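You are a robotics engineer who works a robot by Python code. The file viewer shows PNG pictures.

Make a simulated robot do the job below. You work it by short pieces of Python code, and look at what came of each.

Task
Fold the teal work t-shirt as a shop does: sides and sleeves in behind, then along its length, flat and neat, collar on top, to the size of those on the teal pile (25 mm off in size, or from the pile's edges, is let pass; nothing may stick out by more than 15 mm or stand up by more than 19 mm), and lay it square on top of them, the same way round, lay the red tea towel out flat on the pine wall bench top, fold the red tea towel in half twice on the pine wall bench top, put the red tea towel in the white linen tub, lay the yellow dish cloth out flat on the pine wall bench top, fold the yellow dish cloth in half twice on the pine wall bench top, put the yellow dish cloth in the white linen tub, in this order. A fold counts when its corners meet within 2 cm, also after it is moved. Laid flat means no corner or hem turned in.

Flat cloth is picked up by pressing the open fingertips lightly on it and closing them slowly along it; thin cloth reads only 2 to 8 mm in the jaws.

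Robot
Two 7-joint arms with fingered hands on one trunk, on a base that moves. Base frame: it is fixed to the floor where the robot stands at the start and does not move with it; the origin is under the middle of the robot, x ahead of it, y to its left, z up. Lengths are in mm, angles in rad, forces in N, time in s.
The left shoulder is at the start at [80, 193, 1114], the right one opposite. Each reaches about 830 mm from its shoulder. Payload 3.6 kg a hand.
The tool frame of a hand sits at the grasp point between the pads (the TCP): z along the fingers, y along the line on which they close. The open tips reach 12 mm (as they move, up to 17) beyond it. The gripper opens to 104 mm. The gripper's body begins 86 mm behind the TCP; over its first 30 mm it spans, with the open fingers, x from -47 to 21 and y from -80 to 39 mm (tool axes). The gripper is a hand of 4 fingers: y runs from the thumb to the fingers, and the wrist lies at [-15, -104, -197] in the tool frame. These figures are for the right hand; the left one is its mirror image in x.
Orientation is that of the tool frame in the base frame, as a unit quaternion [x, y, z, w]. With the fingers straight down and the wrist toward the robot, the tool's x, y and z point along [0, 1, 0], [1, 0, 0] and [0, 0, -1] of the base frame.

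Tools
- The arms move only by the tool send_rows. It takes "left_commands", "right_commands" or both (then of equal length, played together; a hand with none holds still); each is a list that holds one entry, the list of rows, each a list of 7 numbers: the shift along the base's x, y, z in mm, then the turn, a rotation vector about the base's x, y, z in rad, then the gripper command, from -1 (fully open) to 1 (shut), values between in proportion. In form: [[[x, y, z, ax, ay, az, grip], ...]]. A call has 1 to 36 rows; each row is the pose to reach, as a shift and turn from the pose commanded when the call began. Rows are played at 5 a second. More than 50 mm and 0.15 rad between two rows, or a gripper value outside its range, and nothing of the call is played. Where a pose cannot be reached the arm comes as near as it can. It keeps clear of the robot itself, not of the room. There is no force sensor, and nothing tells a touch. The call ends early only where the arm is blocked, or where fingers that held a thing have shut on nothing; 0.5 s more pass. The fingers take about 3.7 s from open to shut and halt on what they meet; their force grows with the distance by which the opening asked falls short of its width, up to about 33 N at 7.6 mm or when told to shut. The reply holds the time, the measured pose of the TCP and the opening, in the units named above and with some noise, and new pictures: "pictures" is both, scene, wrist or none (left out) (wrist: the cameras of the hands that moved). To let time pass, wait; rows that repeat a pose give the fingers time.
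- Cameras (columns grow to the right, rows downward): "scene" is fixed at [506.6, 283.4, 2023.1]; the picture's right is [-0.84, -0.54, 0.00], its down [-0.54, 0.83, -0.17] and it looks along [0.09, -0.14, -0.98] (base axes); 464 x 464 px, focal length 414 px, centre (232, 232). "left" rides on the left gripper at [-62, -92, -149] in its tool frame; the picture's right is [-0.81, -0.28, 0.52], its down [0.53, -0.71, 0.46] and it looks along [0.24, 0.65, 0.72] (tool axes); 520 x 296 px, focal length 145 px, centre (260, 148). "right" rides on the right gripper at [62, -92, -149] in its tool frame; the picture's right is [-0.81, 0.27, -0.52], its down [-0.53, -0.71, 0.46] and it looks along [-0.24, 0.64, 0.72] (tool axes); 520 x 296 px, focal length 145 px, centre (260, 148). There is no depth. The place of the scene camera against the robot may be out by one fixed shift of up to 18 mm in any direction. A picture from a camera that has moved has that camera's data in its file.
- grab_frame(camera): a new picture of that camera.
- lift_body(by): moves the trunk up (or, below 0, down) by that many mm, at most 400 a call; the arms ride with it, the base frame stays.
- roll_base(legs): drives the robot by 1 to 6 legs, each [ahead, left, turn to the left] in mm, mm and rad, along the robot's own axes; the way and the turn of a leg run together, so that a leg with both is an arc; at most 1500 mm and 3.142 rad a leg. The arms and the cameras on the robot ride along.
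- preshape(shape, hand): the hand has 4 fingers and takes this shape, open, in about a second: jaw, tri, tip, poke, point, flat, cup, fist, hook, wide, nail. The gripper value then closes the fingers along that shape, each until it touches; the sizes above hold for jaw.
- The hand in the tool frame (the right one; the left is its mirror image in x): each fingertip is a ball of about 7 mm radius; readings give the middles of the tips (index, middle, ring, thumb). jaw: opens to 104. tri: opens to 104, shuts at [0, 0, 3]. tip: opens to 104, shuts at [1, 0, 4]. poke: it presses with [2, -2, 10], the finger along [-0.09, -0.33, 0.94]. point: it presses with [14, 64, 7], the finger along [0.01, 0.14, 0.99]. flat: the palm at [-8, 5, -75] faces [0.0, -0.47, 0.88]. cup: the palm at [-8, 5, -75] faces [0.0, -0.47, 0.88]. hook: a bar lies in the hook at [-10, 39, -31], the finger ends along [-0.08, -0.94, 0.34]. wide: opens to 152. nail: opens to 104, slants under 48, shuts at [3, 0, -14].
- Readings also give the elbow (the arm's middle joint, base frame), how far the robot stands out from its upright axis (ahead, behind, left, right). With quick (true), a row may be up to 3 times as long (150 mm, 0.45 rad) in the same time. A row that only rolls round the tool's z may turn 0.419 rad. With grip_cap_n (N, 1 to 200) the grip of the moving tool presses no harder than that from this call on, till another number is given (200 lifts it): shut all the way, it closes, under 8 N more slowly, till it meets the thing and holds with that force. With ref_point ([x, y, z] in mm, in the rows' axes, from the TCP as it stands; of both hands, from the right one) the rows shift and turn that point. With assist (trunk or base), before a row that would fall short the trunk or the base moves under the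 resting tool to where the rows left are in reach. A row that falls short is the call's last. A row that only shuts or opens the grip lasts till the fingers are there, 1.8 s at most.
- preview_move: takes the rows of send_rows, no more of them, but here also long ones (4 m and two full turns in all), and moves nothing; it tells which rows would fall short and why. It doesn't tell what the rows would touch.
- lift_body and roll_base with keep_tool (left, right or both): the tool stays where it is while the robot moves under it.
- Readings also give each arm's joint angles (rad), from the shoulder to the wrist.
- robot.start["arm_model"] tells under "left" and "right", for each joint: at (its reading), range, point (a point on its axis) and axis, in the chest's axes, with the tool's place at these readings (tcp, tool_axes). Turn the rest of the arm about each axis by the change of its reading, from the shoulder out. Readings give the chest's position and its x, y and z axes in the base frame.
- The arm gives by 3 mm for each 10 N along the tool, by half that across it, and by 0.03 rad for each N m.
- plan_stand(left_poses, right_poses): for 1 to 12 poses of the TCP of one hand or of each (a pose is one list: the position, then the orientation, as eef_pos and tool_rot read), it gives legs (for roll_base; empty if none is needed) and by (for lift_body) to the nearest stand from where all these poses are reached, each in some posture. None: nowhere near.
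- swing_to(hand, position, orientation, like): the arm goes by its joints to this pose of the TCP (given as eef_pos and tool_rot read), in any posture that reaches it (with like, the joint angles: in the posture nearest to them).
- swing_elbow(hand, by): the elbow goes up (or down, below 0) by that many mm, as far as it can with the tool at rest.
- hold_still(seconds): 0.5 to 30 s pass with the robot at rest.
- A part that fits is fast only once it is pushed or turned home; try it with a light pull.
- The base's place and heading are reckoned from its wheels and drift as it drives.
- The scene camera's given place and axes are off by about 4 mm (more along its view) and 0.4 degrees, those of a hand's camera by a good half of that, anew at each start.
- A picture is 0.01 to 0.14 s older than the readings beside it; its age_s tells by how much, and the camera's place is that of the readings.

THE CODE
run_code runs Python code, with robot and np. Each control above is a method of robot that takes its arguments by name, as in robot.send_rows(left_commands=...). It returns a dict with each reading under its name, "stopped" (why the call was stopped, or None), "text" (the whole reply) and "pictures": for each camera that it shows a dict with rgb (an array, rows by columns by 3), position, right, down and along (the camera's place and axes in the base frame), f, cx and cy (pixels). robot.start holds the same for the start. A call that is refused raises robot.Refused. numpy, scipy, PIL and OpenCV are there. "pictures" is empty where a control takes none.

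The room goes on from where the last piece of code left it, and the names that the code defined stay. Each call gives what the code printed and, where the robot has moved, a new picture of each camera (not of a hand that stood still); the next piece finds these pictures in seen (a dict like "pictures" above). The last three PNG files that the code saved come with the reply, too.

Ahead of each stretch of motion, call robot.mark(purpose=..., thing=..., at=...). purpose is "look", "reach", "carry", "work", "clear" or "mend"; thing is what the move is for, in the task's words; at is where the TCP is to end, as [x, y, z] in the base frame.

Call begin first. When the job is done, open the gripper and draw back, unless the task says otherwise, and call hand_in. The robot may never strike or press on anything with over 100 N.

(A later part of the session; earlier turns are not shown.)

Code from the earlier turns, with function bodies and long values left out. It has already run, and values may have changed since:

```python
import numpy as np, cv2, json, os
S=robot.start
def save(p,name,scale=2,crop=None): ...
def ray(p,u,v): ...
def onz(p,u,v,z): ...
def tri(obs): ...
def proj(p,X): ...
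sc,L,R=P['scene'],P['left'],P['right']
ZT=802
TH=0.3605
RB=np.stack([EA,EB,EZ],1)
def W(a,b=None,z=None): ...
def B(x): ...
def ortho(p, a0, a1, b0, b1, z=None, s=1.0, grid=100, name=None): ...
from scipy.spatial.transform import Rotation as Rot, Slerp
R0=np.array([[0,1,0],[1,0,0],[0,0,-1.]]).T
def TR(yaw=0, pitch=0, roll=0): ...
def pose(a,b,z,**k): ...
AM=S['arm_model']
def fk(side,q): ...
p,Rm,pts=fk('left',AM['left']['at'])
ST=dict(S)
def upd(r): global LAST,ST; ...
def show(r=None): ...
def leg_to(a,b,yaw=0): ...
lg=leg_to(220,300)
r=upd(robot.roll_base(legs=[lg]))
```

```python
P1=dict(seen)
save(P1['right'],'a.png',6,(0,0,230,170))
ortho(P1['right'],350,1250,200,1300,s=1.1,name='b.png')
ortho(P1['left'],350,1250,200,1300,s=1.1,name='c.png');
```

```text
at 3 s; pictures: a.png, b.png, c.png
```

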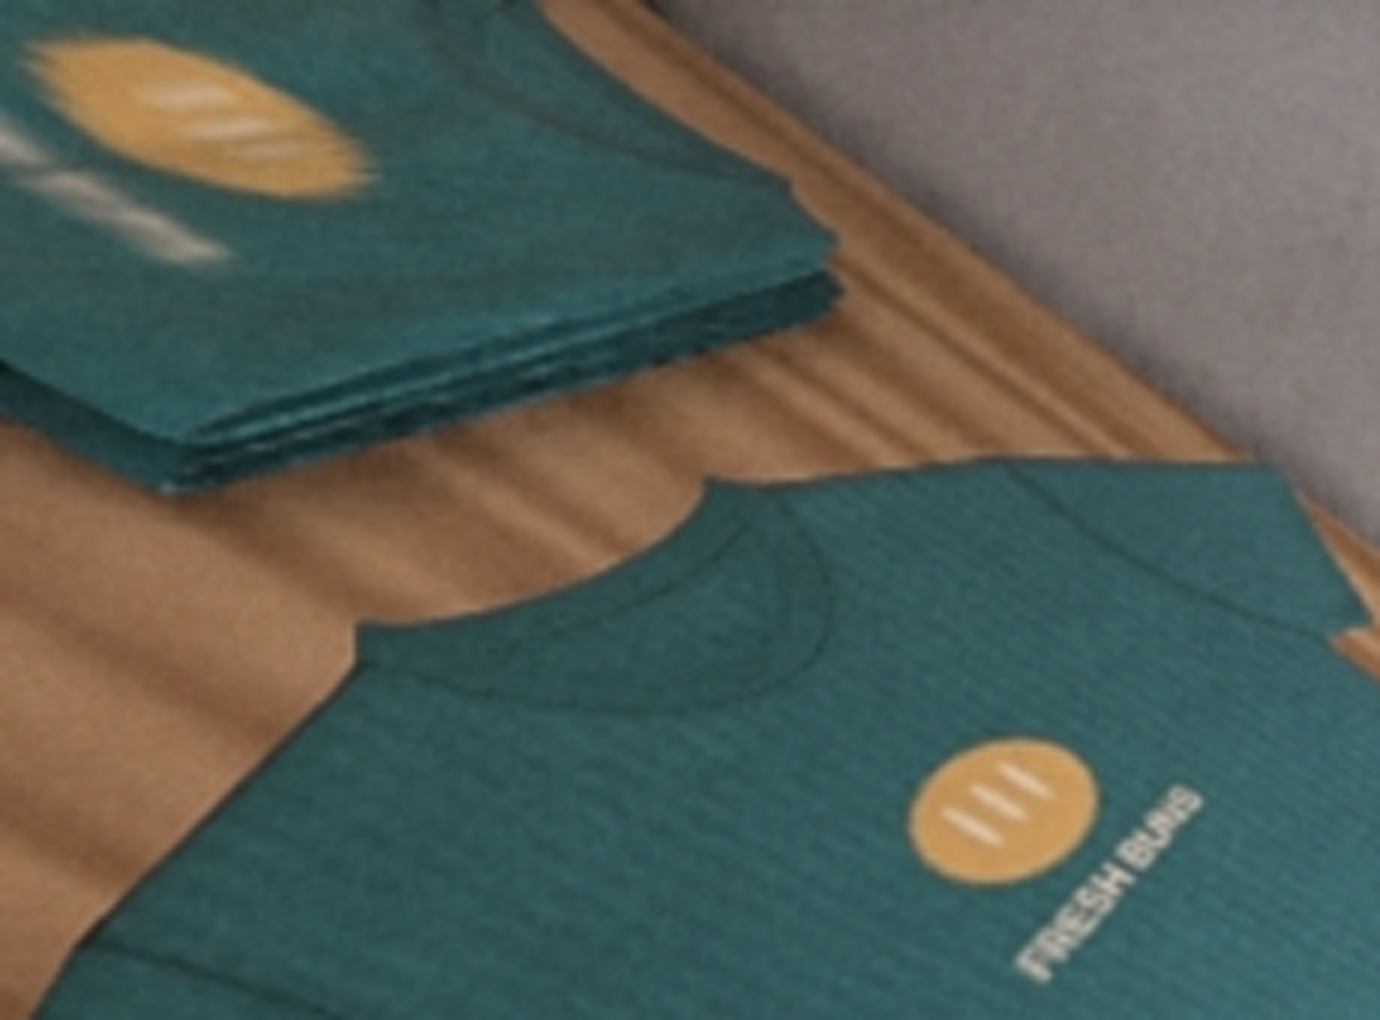

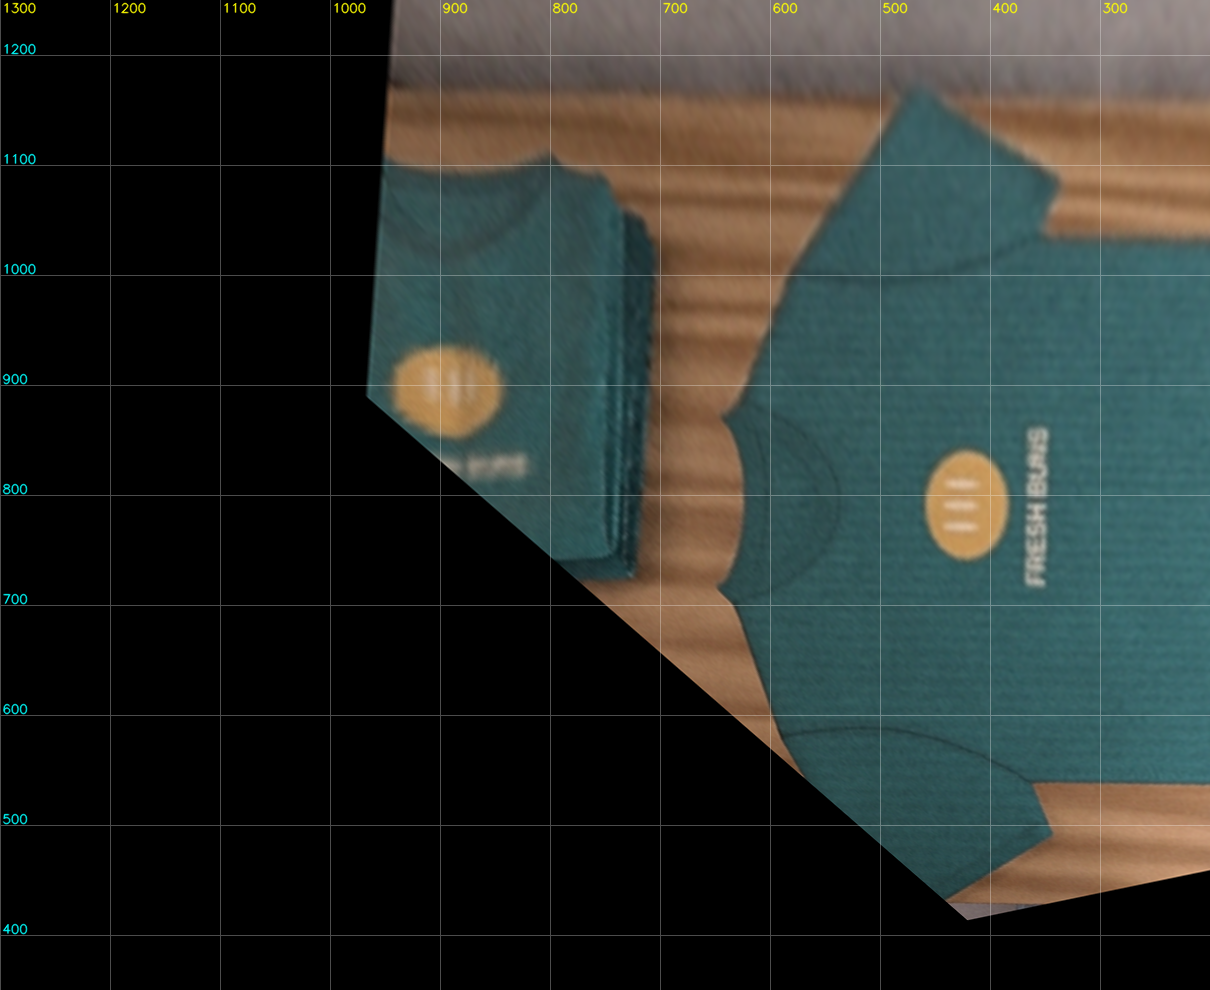

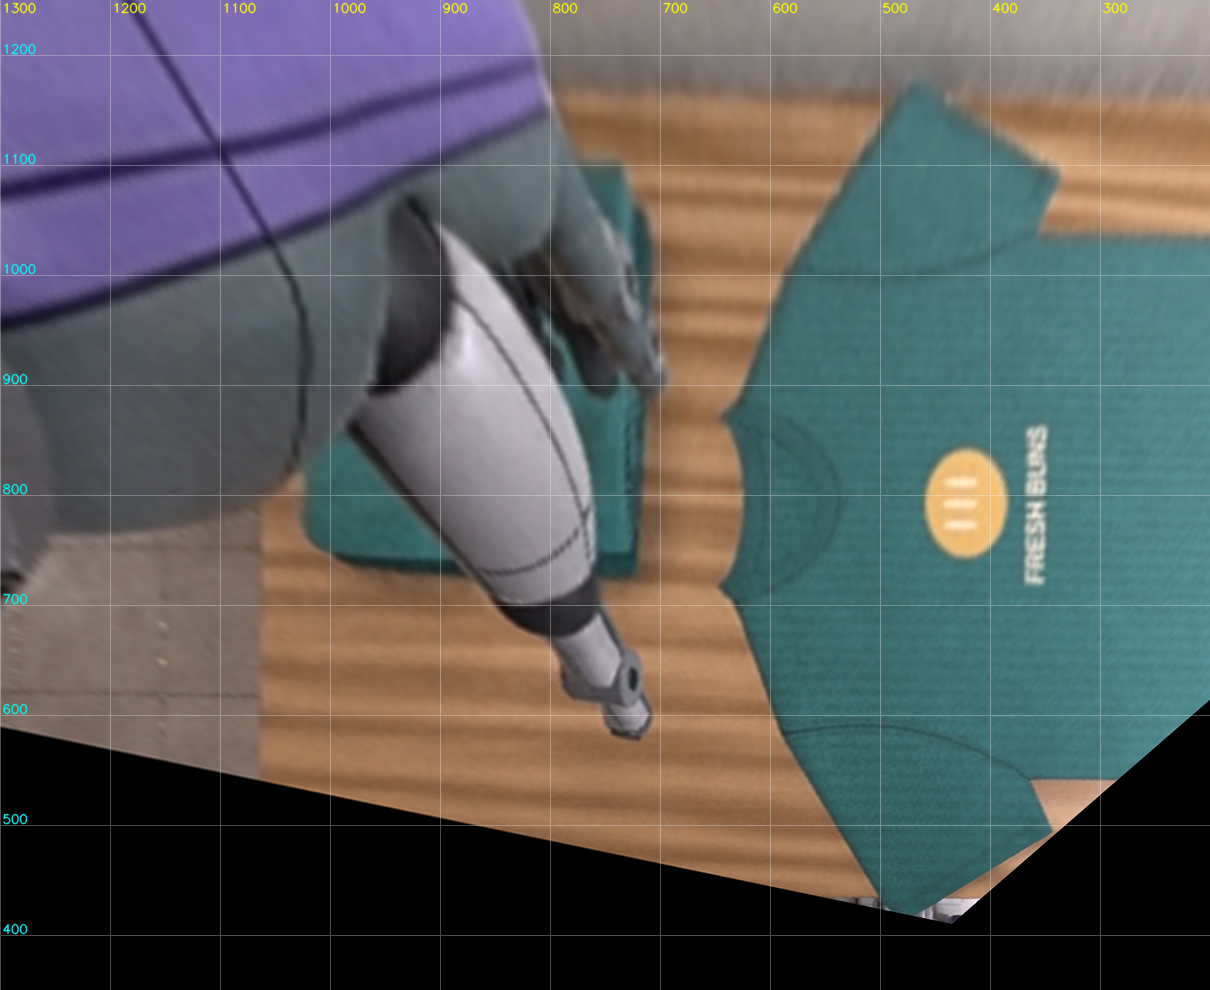

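```python
L1,R1=P1['left'],P1['right']
def via(p,a,b,z=None):
    u,v=proj(p,W(a,b,ZT if z is None else z));return (p,u,v)
x,e=tri([via(L1,752,729),(R1,190/6,445/6)]);print(B(x),e)
x,e=tri([via(L1,1102,735),(R1,835/6,240/6)]);print(B(x),e)
x,e=tri([via(L1,792,421),via(R1,791,421)]);print('logo',B(x),e)
x,e=tri([via(L1,541,363),via(R1,538,362)]);print('armpit',B(x),e)
x,e=tri([via(L1,716,647),via(R1,715,648)]);print('collar',B(x),e)
save(L1,'a.png',8,(180,100,310,240))
ortho(R1,650,1150,650,1080,z=826,s=2,grid=50,name='b.png')
ortho(L1,650,1150,650,1080,z=826,s=2,grid=50,name='c.png');
```

```text
[738.5 719.4 824.5] [0.4, 0.4]
[1052.6  720.1  833.8] [2.0, 2.0]
logo [791.4 421.1 802.2] [0.4, 0.4]
armpit [539.6 362.3 800.9] [1.6, 1.6]
collar [714.6 646.4 804.2] [0.3, 0.3]
at 3 s; pictures: a.png, b.png, c.png
```

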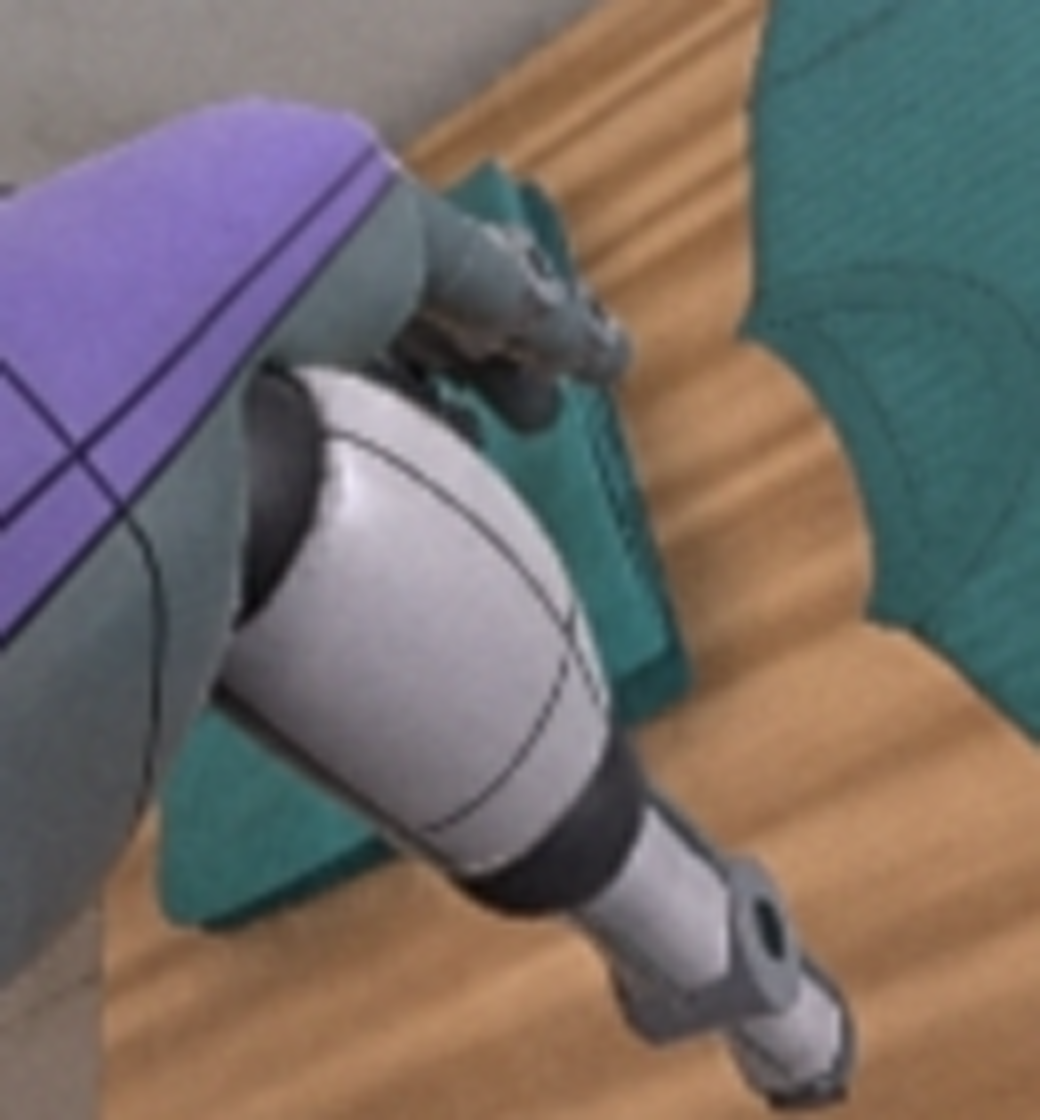

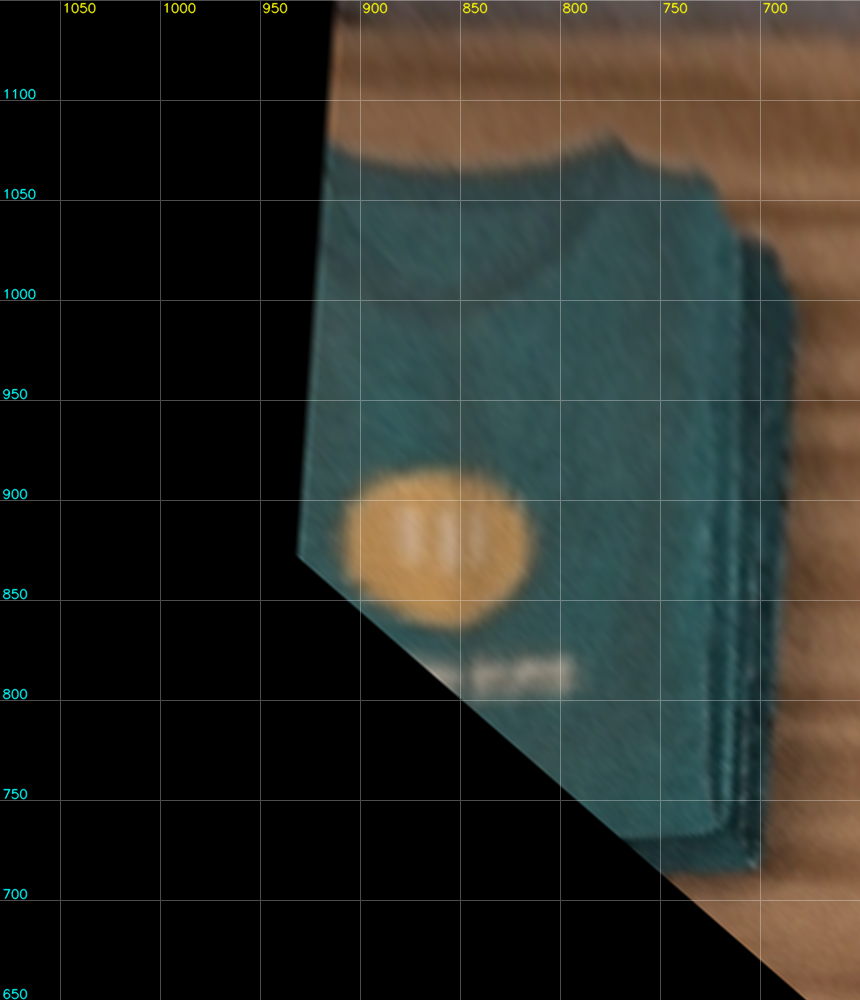

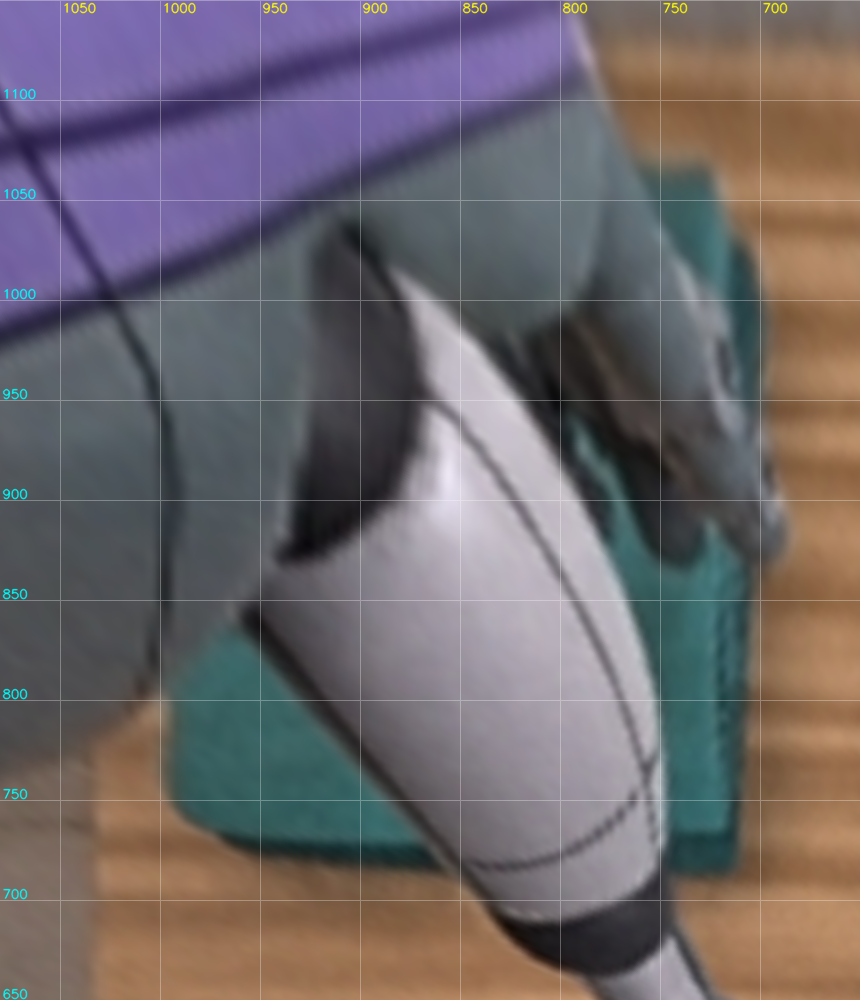

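```python
from scipy.interpolate import PchipInterpolator, CubicSpline
def G(w): return float(np.clip(1-w/52.,-1,1))
def params(side):
    Rm=(Rot.from_euler('z',-TH)*Rot.from_quat(ST[side+'_tool_rot'])*Rot.from_matrix(R0).inv())
    # Rm = Rz(yaw) R0 Rx(-pitch) Ry(roll) R0^-1 = Rz(yaw) Ry(-pitch) Rx(roll)
    y,p,r=Rm.as_euler('ZYX')
    return np.r_[B(ST[side+'_eef_pos']),y,-p,r]
CMD={s:np.r_[params(s),104.] for s in('left','right')}   # a,b,z,yaw,pitch,roll,opening
def resync(sides=('left','right')):
    for s in sides: CMD[s]=np.r_[params(s),CMD[s][6]]
def rotof(p): return TR(p[3],p[4],p[5])
def rows_of(side,pts,start=None):
    c=CMD[side] if start is None else start
    p0=W(c[:3]);r0=rotof(c)
    return [[float(v) for v in (*(W(p[:3])-p0),*(rotof(p)*r0.inv()).as_rotvec(),G(p[6]))] for p in pts]
def fill(prev,w):
    o=np.array(prev,float)
    if isinstance(w,dict):
        for k,v in w.items(): o['a b z yaw pitch roll w'.split().index(k)]=v
    else:
        for i,v in enumerate(w):
            if v is not None:o[i]=v
    return o
def path(left=None,right=None,step=40.,astep=0.12,ease=True,start=None,minrows=1,endslow=.35):
    # smooth path through waypoints (same count for both hands), sampled to rows
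    way={}
    for s,ws in(('left',left),('right',right)):
        if ws is None: continue
        pts=[(start or CMD)[s].copy()]
        for w in ws: pts.append(fill(pts[-1],w))
        way[s]=np.array(pts)
    def cost(d): return np.maximum(np.linalg.norm(d[:,:3],axis=1)/step,np.linalg.norm(d[:,3:6],axis=1)/astep)
    seg=np.max([cost(np.diff(p,axis=0)) for p in way.values()],axis=0)+1e-3
    t=np.r_[0,np.cumsum(seg)];tt=np.linspace(0,t[-1],600)
    F={s:PchipInterpolator(t,p,axis=0) for s,p in way.items()}
    c=np.r_[0,np.cumsum(np.max([cost(np.diff(f(tt),axis=0)) for f in F.values()],axis=0)+1e-7)]
    if ease:
        v=np.minimum(1,np.minimum(.45+.55*c/1.5,endslow+(1-endslow)*(c[-1]-c)/1.5));c=np.r_[0,np.cumsum(np.diff(c)/v[1:])]
    n=max(minrows,int(np.ceil(c[-1])))
    ts=np.interp(np.linspace(0,c[-1],n+1)[1:],c,tt)
    return {s:f(ts) for s,f in F.items()}
def cat(*ps): return {s:np.vstack([p[s] for p in ps]) for s in ps[0]}
def endof(p): return {s:v[-1].copy() for s,v in p.items()}
def preview(p,maxn=36):
    n=len(next(iter(p.values())));idx=np.unique(np.linspace(0,n-1,min(n,maxn)).round().astype(int))
    r=robot.preview_move(**{s+'_commands':[rows_of(s,v[idx])] for s,v in p.items()})
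    print(n,'rows:',r['text']);return r
def play(p,pictures=None,**kw):
    n=len(next(iter(p.values())));k=int(np.ceil(n/36));cuts=np.linspace(0,n,k+1).round().astype(int)
    for i in range(k):
        a=dict(kw)
        if pictures and i==k-1:a['pictures']=pictures
        r=upd(robot.send_rows(**{s+'_commands':[rows_of(s,v[cuts[i]:cuts[i+1]])] for s,v in p.items()},**a))
        for s,v in p.items(): CMD[s]=v[cuts[i+1]-1].copy()
        if r['stopped']:
            print('STOPPED',r['stopped']);print(r['text']);resync(list(p));break
    return r
def mark(purpose,thing,a,b,z): robot.mark(purpose=purpose,thing=thing,at=[round(float(v),1) for v in W(a,b,z)])
def err():
    for s in('left','right'):
        print(s,'cmd',np.round(CMD[s][:3],1),np.round(CMD[s][3:6],2).tolist(),'err',np.round(params(s)[:3]-CMD[s][:3],1),np.round(params(s)[3:]-CMD[s][3:6],3).tolist(),'w',ST[s+'_gripper_width'],'tips',ST[s+'_fingertips'])
for s in CMD: CMD[s][3:6]=[0.001,0,0]
print(CMD)
ortho(P1['left'],450,1200,-150,700,s=1.2,name='a.png');ortho(P1['right'],450,1200,-150,700,s=1.2,name='b.png')
p=path(left=[(860,600,930,0,0,0,50),(930,588,850),(930,588,812),(990,592,1335,0,1.1),(760,592,1090,0,.9),(480,592,830,0,.6)],right=[(860,0,950,0,0,0,50),(930,-30,850),(930,-30,812),(990,-34,1335,0,1.1),(760,-34,1090,0,.9),(480,-34,830,0,.6)])
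preview(p);
```

```text
{'left': array([ 612.3,  623.6, 1056.2,    0. ,    0. ,    0. ,  104. ]), 'right': array([ 634.,  212., 1123.,    0.,    0.,    0.,  104.])}
46 rows: left hand would fall short: row 29, 30, 31, 32, 33, 34, 35, 36 (row 29: joint 4 at its end (1 is at the shoulder); short by 27.0 mm and 0.017 rad; the last pose is in reach with the trunk moved by 50.0 mm; with assist the robot looks for a place from which the rows are in reach)
right hand would fall short: row 30, 31, 32, 33, 34, 35, 36 (row 30: joint 4 at its end (1 is at the shoulder); short by 19.0 mm and 0.017 rad; another posture of the arm reaches the last pose; with assist the robot looks for a place from which the rows are in reach)
left fingertips at the last pose, as now bent (base frame): [[289.0, 735.0, 861.0], [285.0, 751.0, 860.0], [277.0, 766.0, 864.0], [196.0, 706.0, 795.0]]
right fingertips at the last pose, as now bent (base frame): [[506.0, 160.0, 860.0], [513.0, 144.0, 860.0], [517.0, 128.0, 863.0], [417.0, 120.0, 795.0]]
at 3 s; pictures: scene, a.png, b.png
```

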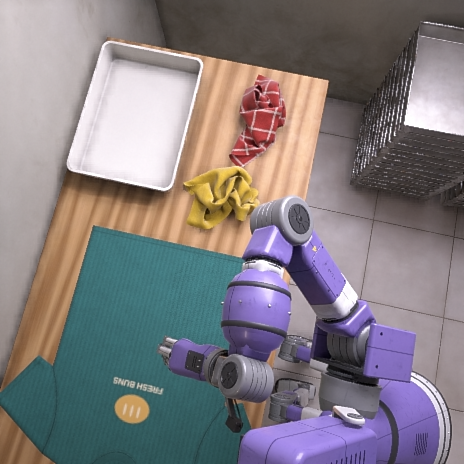

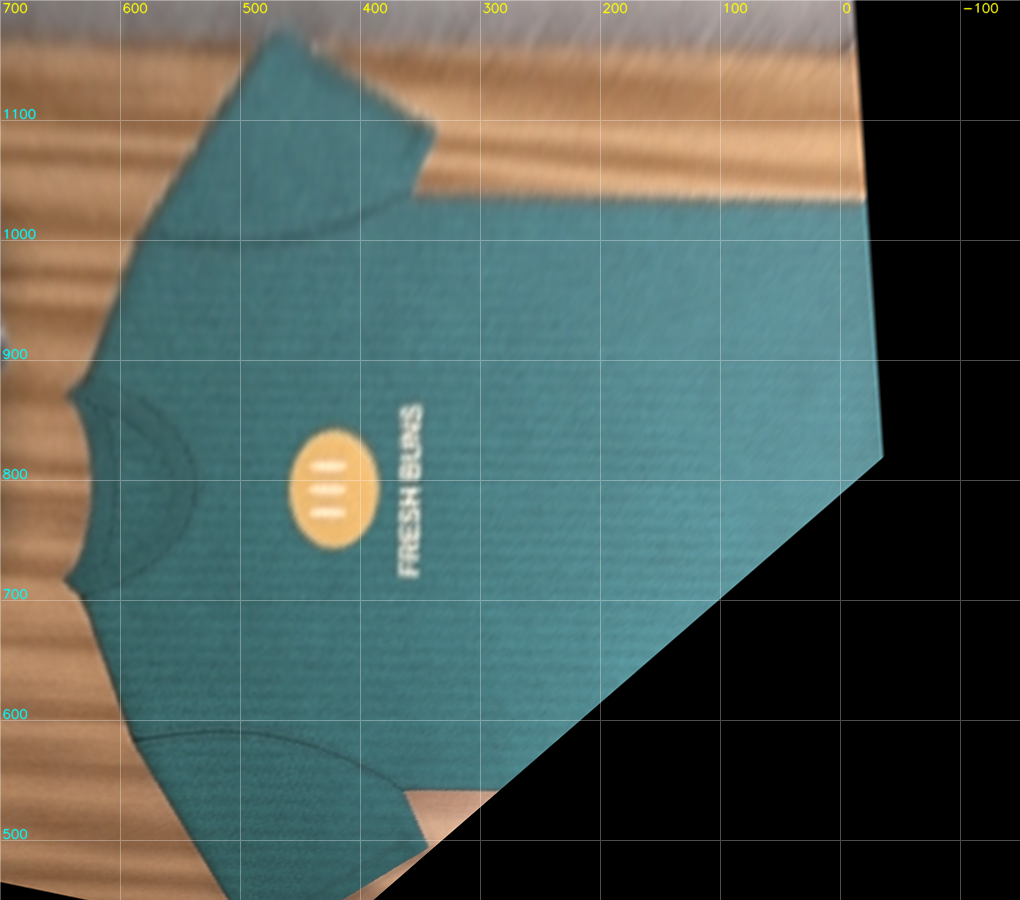

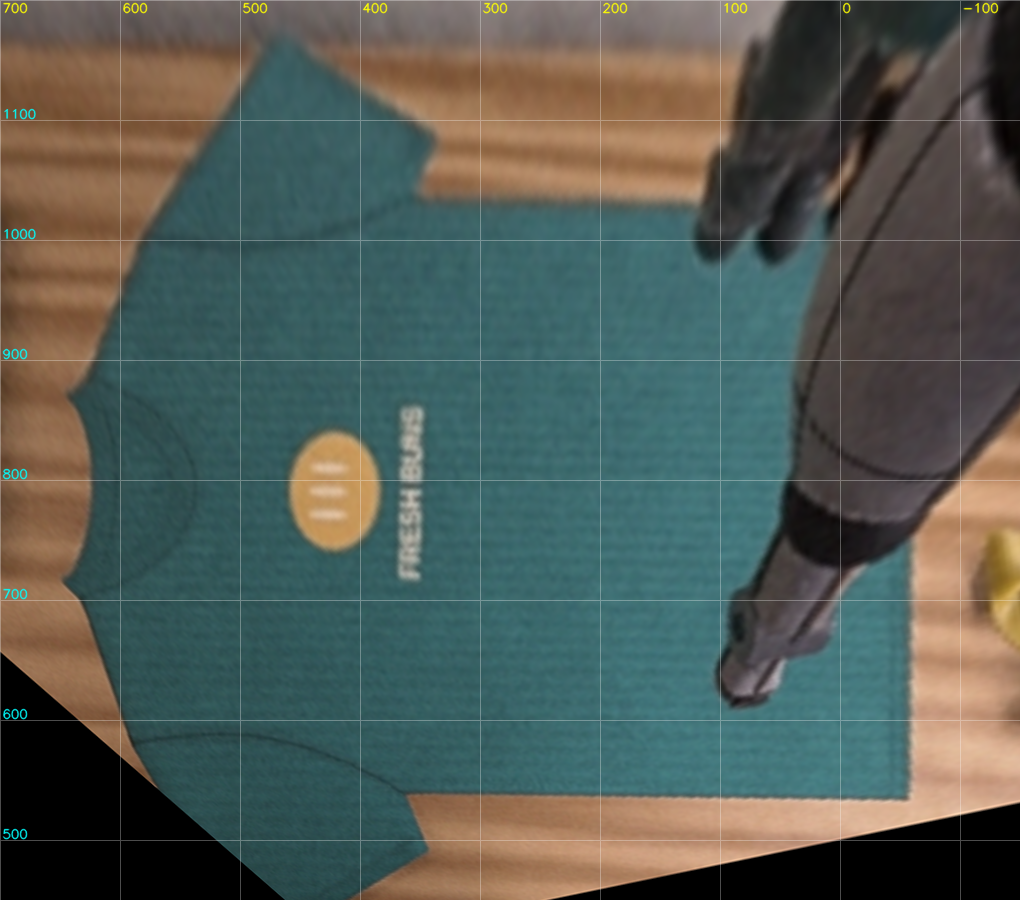

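```python
p=path(left=[(850,595,940,0,0,0,50),(931,583,845)],right=[(840,0,960,0,0,0,50),(923,-37,845)])
preview(p)
mark('reach','teal work t-shirt',931,583,812)
r=play(p,pictures='both');show();err()
```

```text
14 rows: every row is in reach
left fingertips at the last pose, as now bent (base frame): [[722.0, 888.0, 842.0], [717.0, 904.0, 841.0], [712.0, 921.0, 845.0], [611.0, 853.0, 843.0]]
right fingertips at the last pose, as now bent (base frame): [[929.0, 316.0, 842.0], [936.0, 301.0, 841.0], [942.0, 285.0, 845.0], [822.0, 270.0, 843.0]]
left abz [930.6 581.3 845.3] w 49.9 y [1.0, 0.0, 0.0] z [0.0, 0.0, -1.0] q [-0.79, 2.52, 0.84, 1.13, 1.64, -0.54, 0.61] elb [ 566.7  658.4 1154. ]
right abz [922.7 -38.5 844.8] w 49.7 y [1.0, 0.0, 0.0] z [0.0, 0.0, -1.0] q [1.99, 0.82, -1.57, 1.08, -1.82, 0.82, -2.78] elb [ 536.  -100.5 1082. ]
base ab [221.6 301.7] head 0.001 chest [ 286.2  300.3 1124.6] travel [-347.0, 189.0] t 6.8 stopped None
left cmd [931. 583. 845.] [0.0, 0.0, 0.0] err [-0.4 -1.7  0.3] [0.0, -0.0, 0.0] w 49.9 tips [[-6.5, 32.3, 4.6], [10.6, 32.1, 3.6], [26.3, 33.4, -0.3], [0.3, -32.4, 2.5]]
right cmd [923. -37. 845.] [0.0, 0.0, 0.0] err [-0.3 -1.5 -0.2] [0.0, -0.0, 0.0] w 49.7 tips [[6.0, 32.0, 3.9], [-11.2, 32.2, 4.6], [-27.8, 32.4, 0.0], [0.7, -33.3, 3.5]]
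at 7 s; pictures: scene, right, left
```

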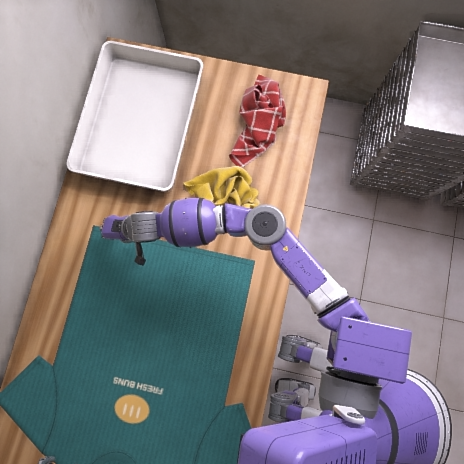

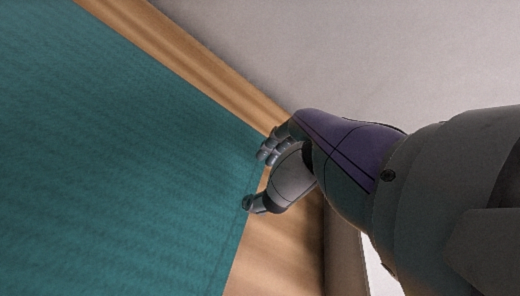

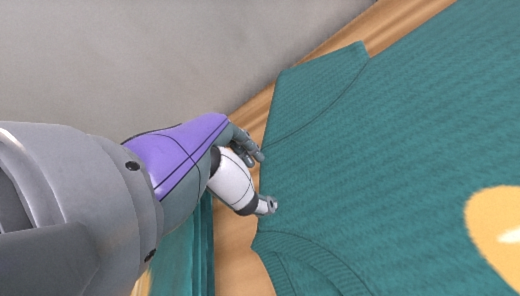

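```python
P2=dict(seen)
ortho(P2['left'],700,1200,300,800,s=2,grid=50,name='a.png');ortho(P2['right'],700,1200,-150,350,s=2,grid=50,name='b.png')
save(P2['left'],'c.png',4,(220,0,520,296))
```

```text
at 7 s; pictures: a.png, b.png, c.png
```

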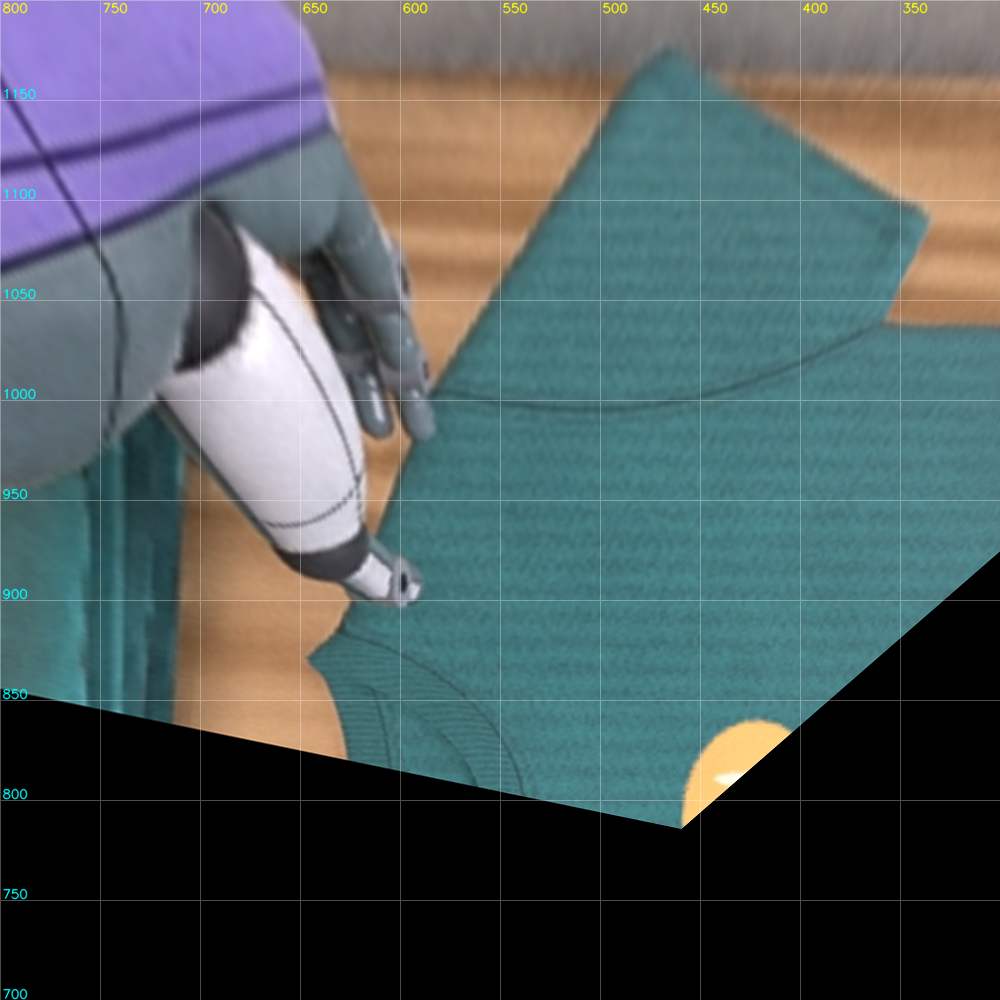

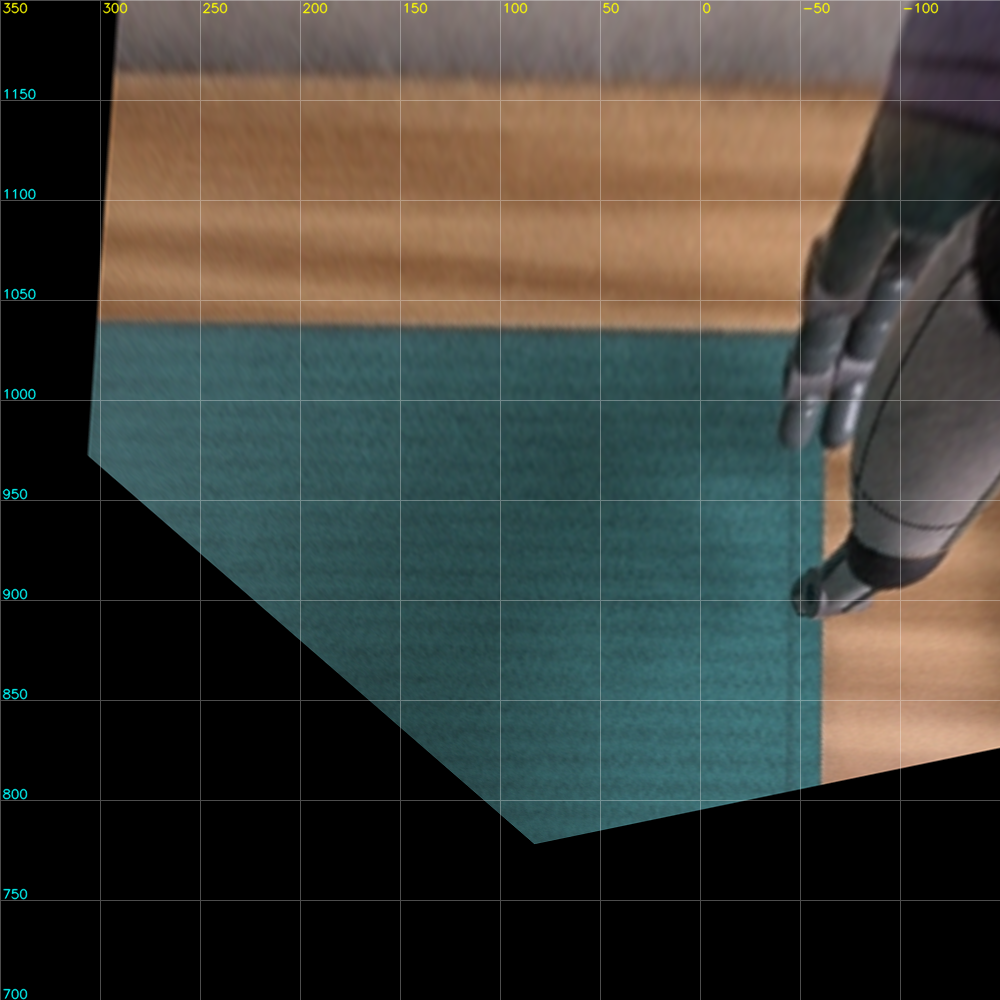

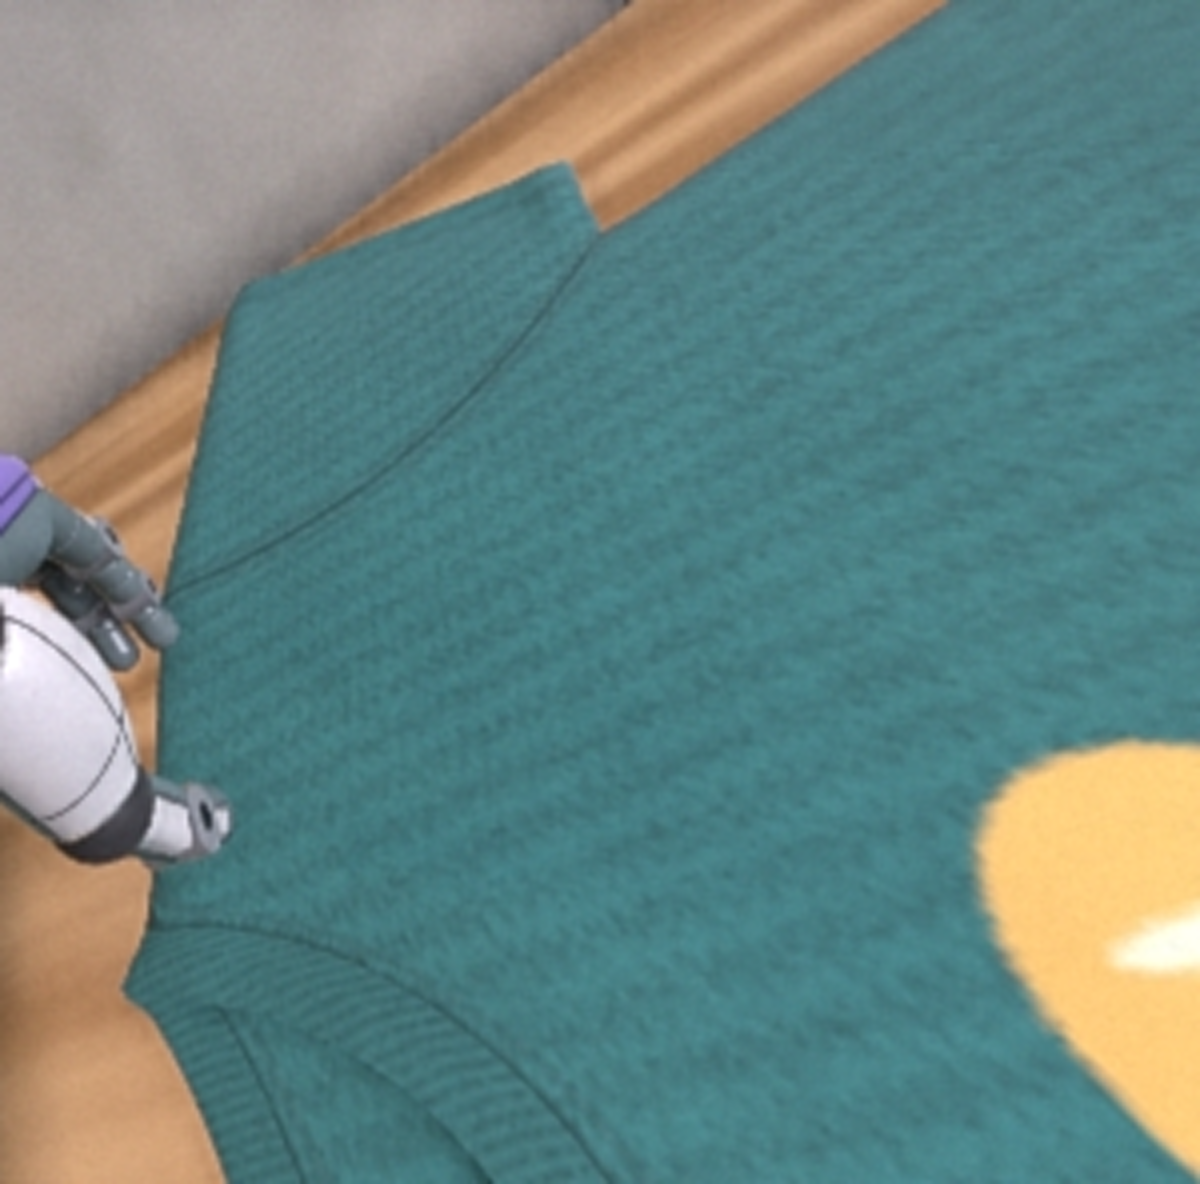

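```python
p=path(left=[(932,583,810.5)],right=[(925,-36,810.5)],step=20)
r=play(p,pictures='wrist');err()
```

```text
left cmd [932.  583.  810.5] [0.0, 0.0, 0.0] err [ 0.2 -1.1  3.4] [0.0, 0.004, -0.002] w 50.2 tips [[-6.1, 30.8, 4.0], [10.6, 32.1, 3.6], [26.3, 33.4, -0.3], [0.3, -32.4, 2.5]]
right cmd [925.  -36.  810.5] [0.0, 0.0, 0.0] err [-0.2 -1.1  2.8] [-0.001, 0.003, -0.001] w 49.9 tips [[6.0, 32.0, 3.9], [-11.2, 32.2, 4.6], [-27.8, 32.4, 0.0], [0.7, -33.3, 3.5]]
at 8 s; pictures: scene, right, left
```

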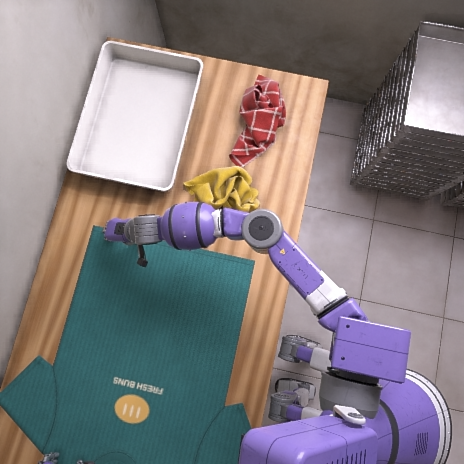

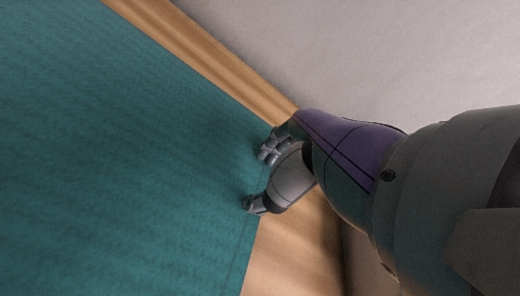

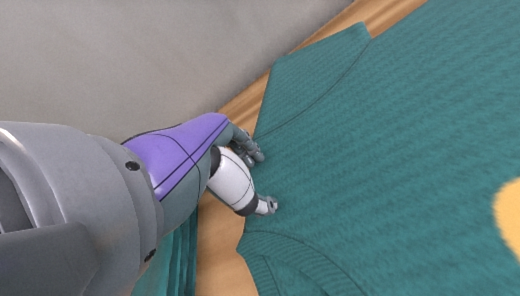

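```python
def grip(sides,w,rate=5.,extra=0,**ch):
    n=int(np.ceil(max(abs(CMD[s][6]-w) for s in sides)/rate));n=max(n,1)
    out={}
    for s in sides:
        e=fill(CMD[s],ch);e[6]=w
        k=np.minimum(np.arange(1,n+1+extra)/n,1)[:,None];out[s]=CMD[s]+(e-CMD[s])*k
    return out
BOTH=('left','right')
mark('work','teal work t-shirt',932,583,812)
for s in BOTH: pass
p=grip(BOTH,0,5,extra=1,pitch=0.015,z=811)
r=play(p,pictures='wrist');err()
save(r['pictures']['left'],'a.png',5,(170,80,370,280));save(r['pictures']['right'],'b.png',5,(150,80,350,280))
```

```text
left cmd [932. 583. 811.] [0.0, 0.02, 0.0] err [ 0.9 -1.4  2.8] [0.002, 0.006, -0.002] w 5.2 tips [[-5.8, 9.1, 4.2], [11.1, 8.2, 3.5], [26.3, 5.1, 0.0], [-2.7, -0.4, -0.5]]
right cmd [925. -36. 811.] [0.0, 0.02, 0.0] err [-0.1 -1.5  1.9] [0.0, -0.002, 0.002] w 6.8 tips [[7.1, 10.9, 2.7], [-10.4, 11.1, 3.1], [-27.6, 6.7, 0.8], [1.1, -4.1, 0.2]]
at 11 s; pictures: scene, right, left, a.png, b.png
```

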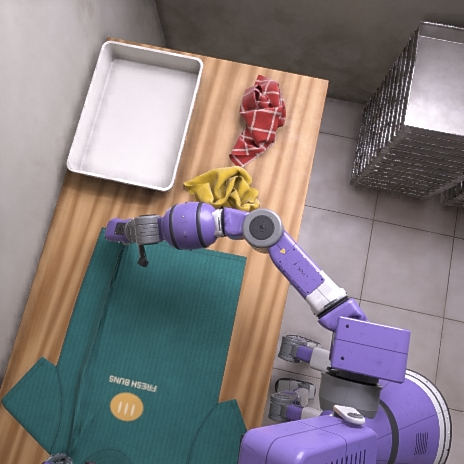

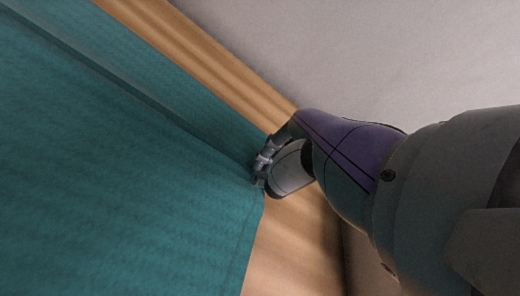

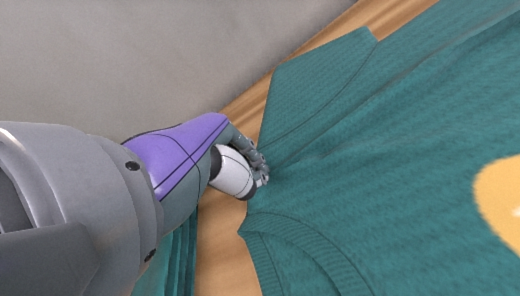

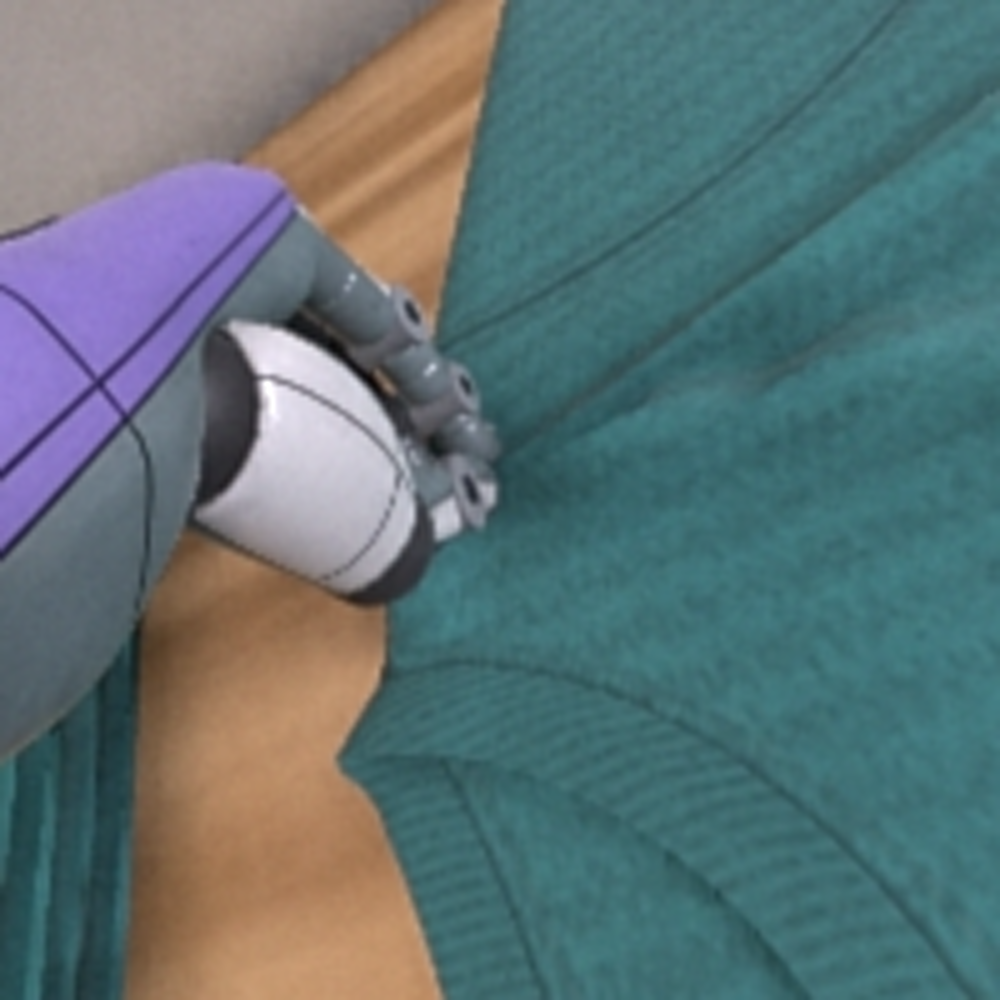

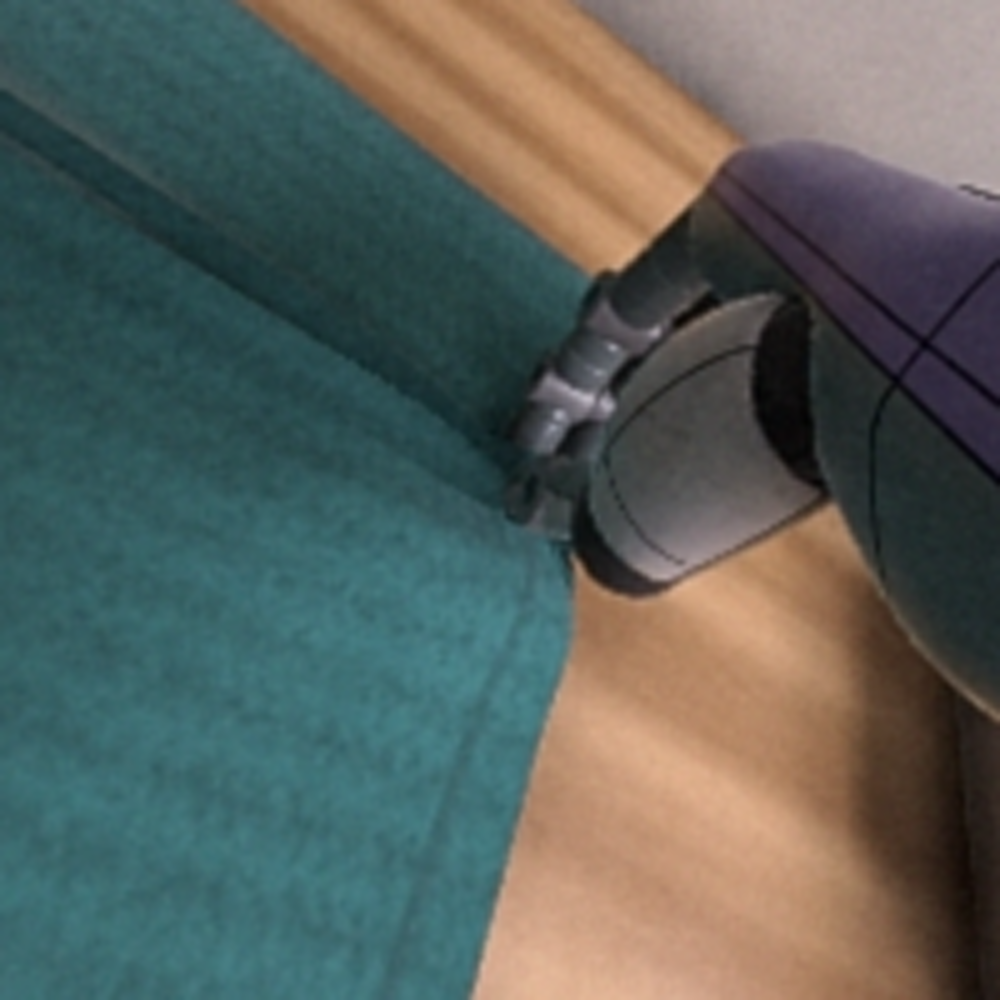

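```python
mark('work','teal work t-shirt',990,587,1335)
p=path(left=[(933,584,840),(945,586,960,0,.3)],right=[(926,-37,840),(940,-39,960,0,.3)],step=30)
r=play(p,pictures='wrist');err()
save(r['pictures']['left'],'a.png',2.5);save(r['pictures']['right'],'b.png',2.5);save(robot.grab_frame(camera='scene')['pictures']['scene'],'c.png',4,(0,200,280,464))
```

```text
left cmd [945. 586. 960.] [0.0, 0.3, 0.0] err [ 0.3 -1.9  0.1] [-0.001, 0.0, 0.0] w 0.8 tips [[-6.6, 10.4, 4.9], [9.9, 4.7, 1.4], [27.1, 1.1, -0.3], [-3.1, 5.2, -2.8]]
right cmd [940. -39. 960.] [0.0, 0.3, 0.0] err [ 0.3 -0.9  0.6] [0.002, -0.003, 0.0] w 5.2 tips [[5.5, 10.2, 3.5], [-11.2, 11.1, 2.6], [-26.9, 6.1, -0.2], [1.1, -4.1, 0.2]]
at 14 s; pictures: scene, right, left, a.png, b.png, c.png
```

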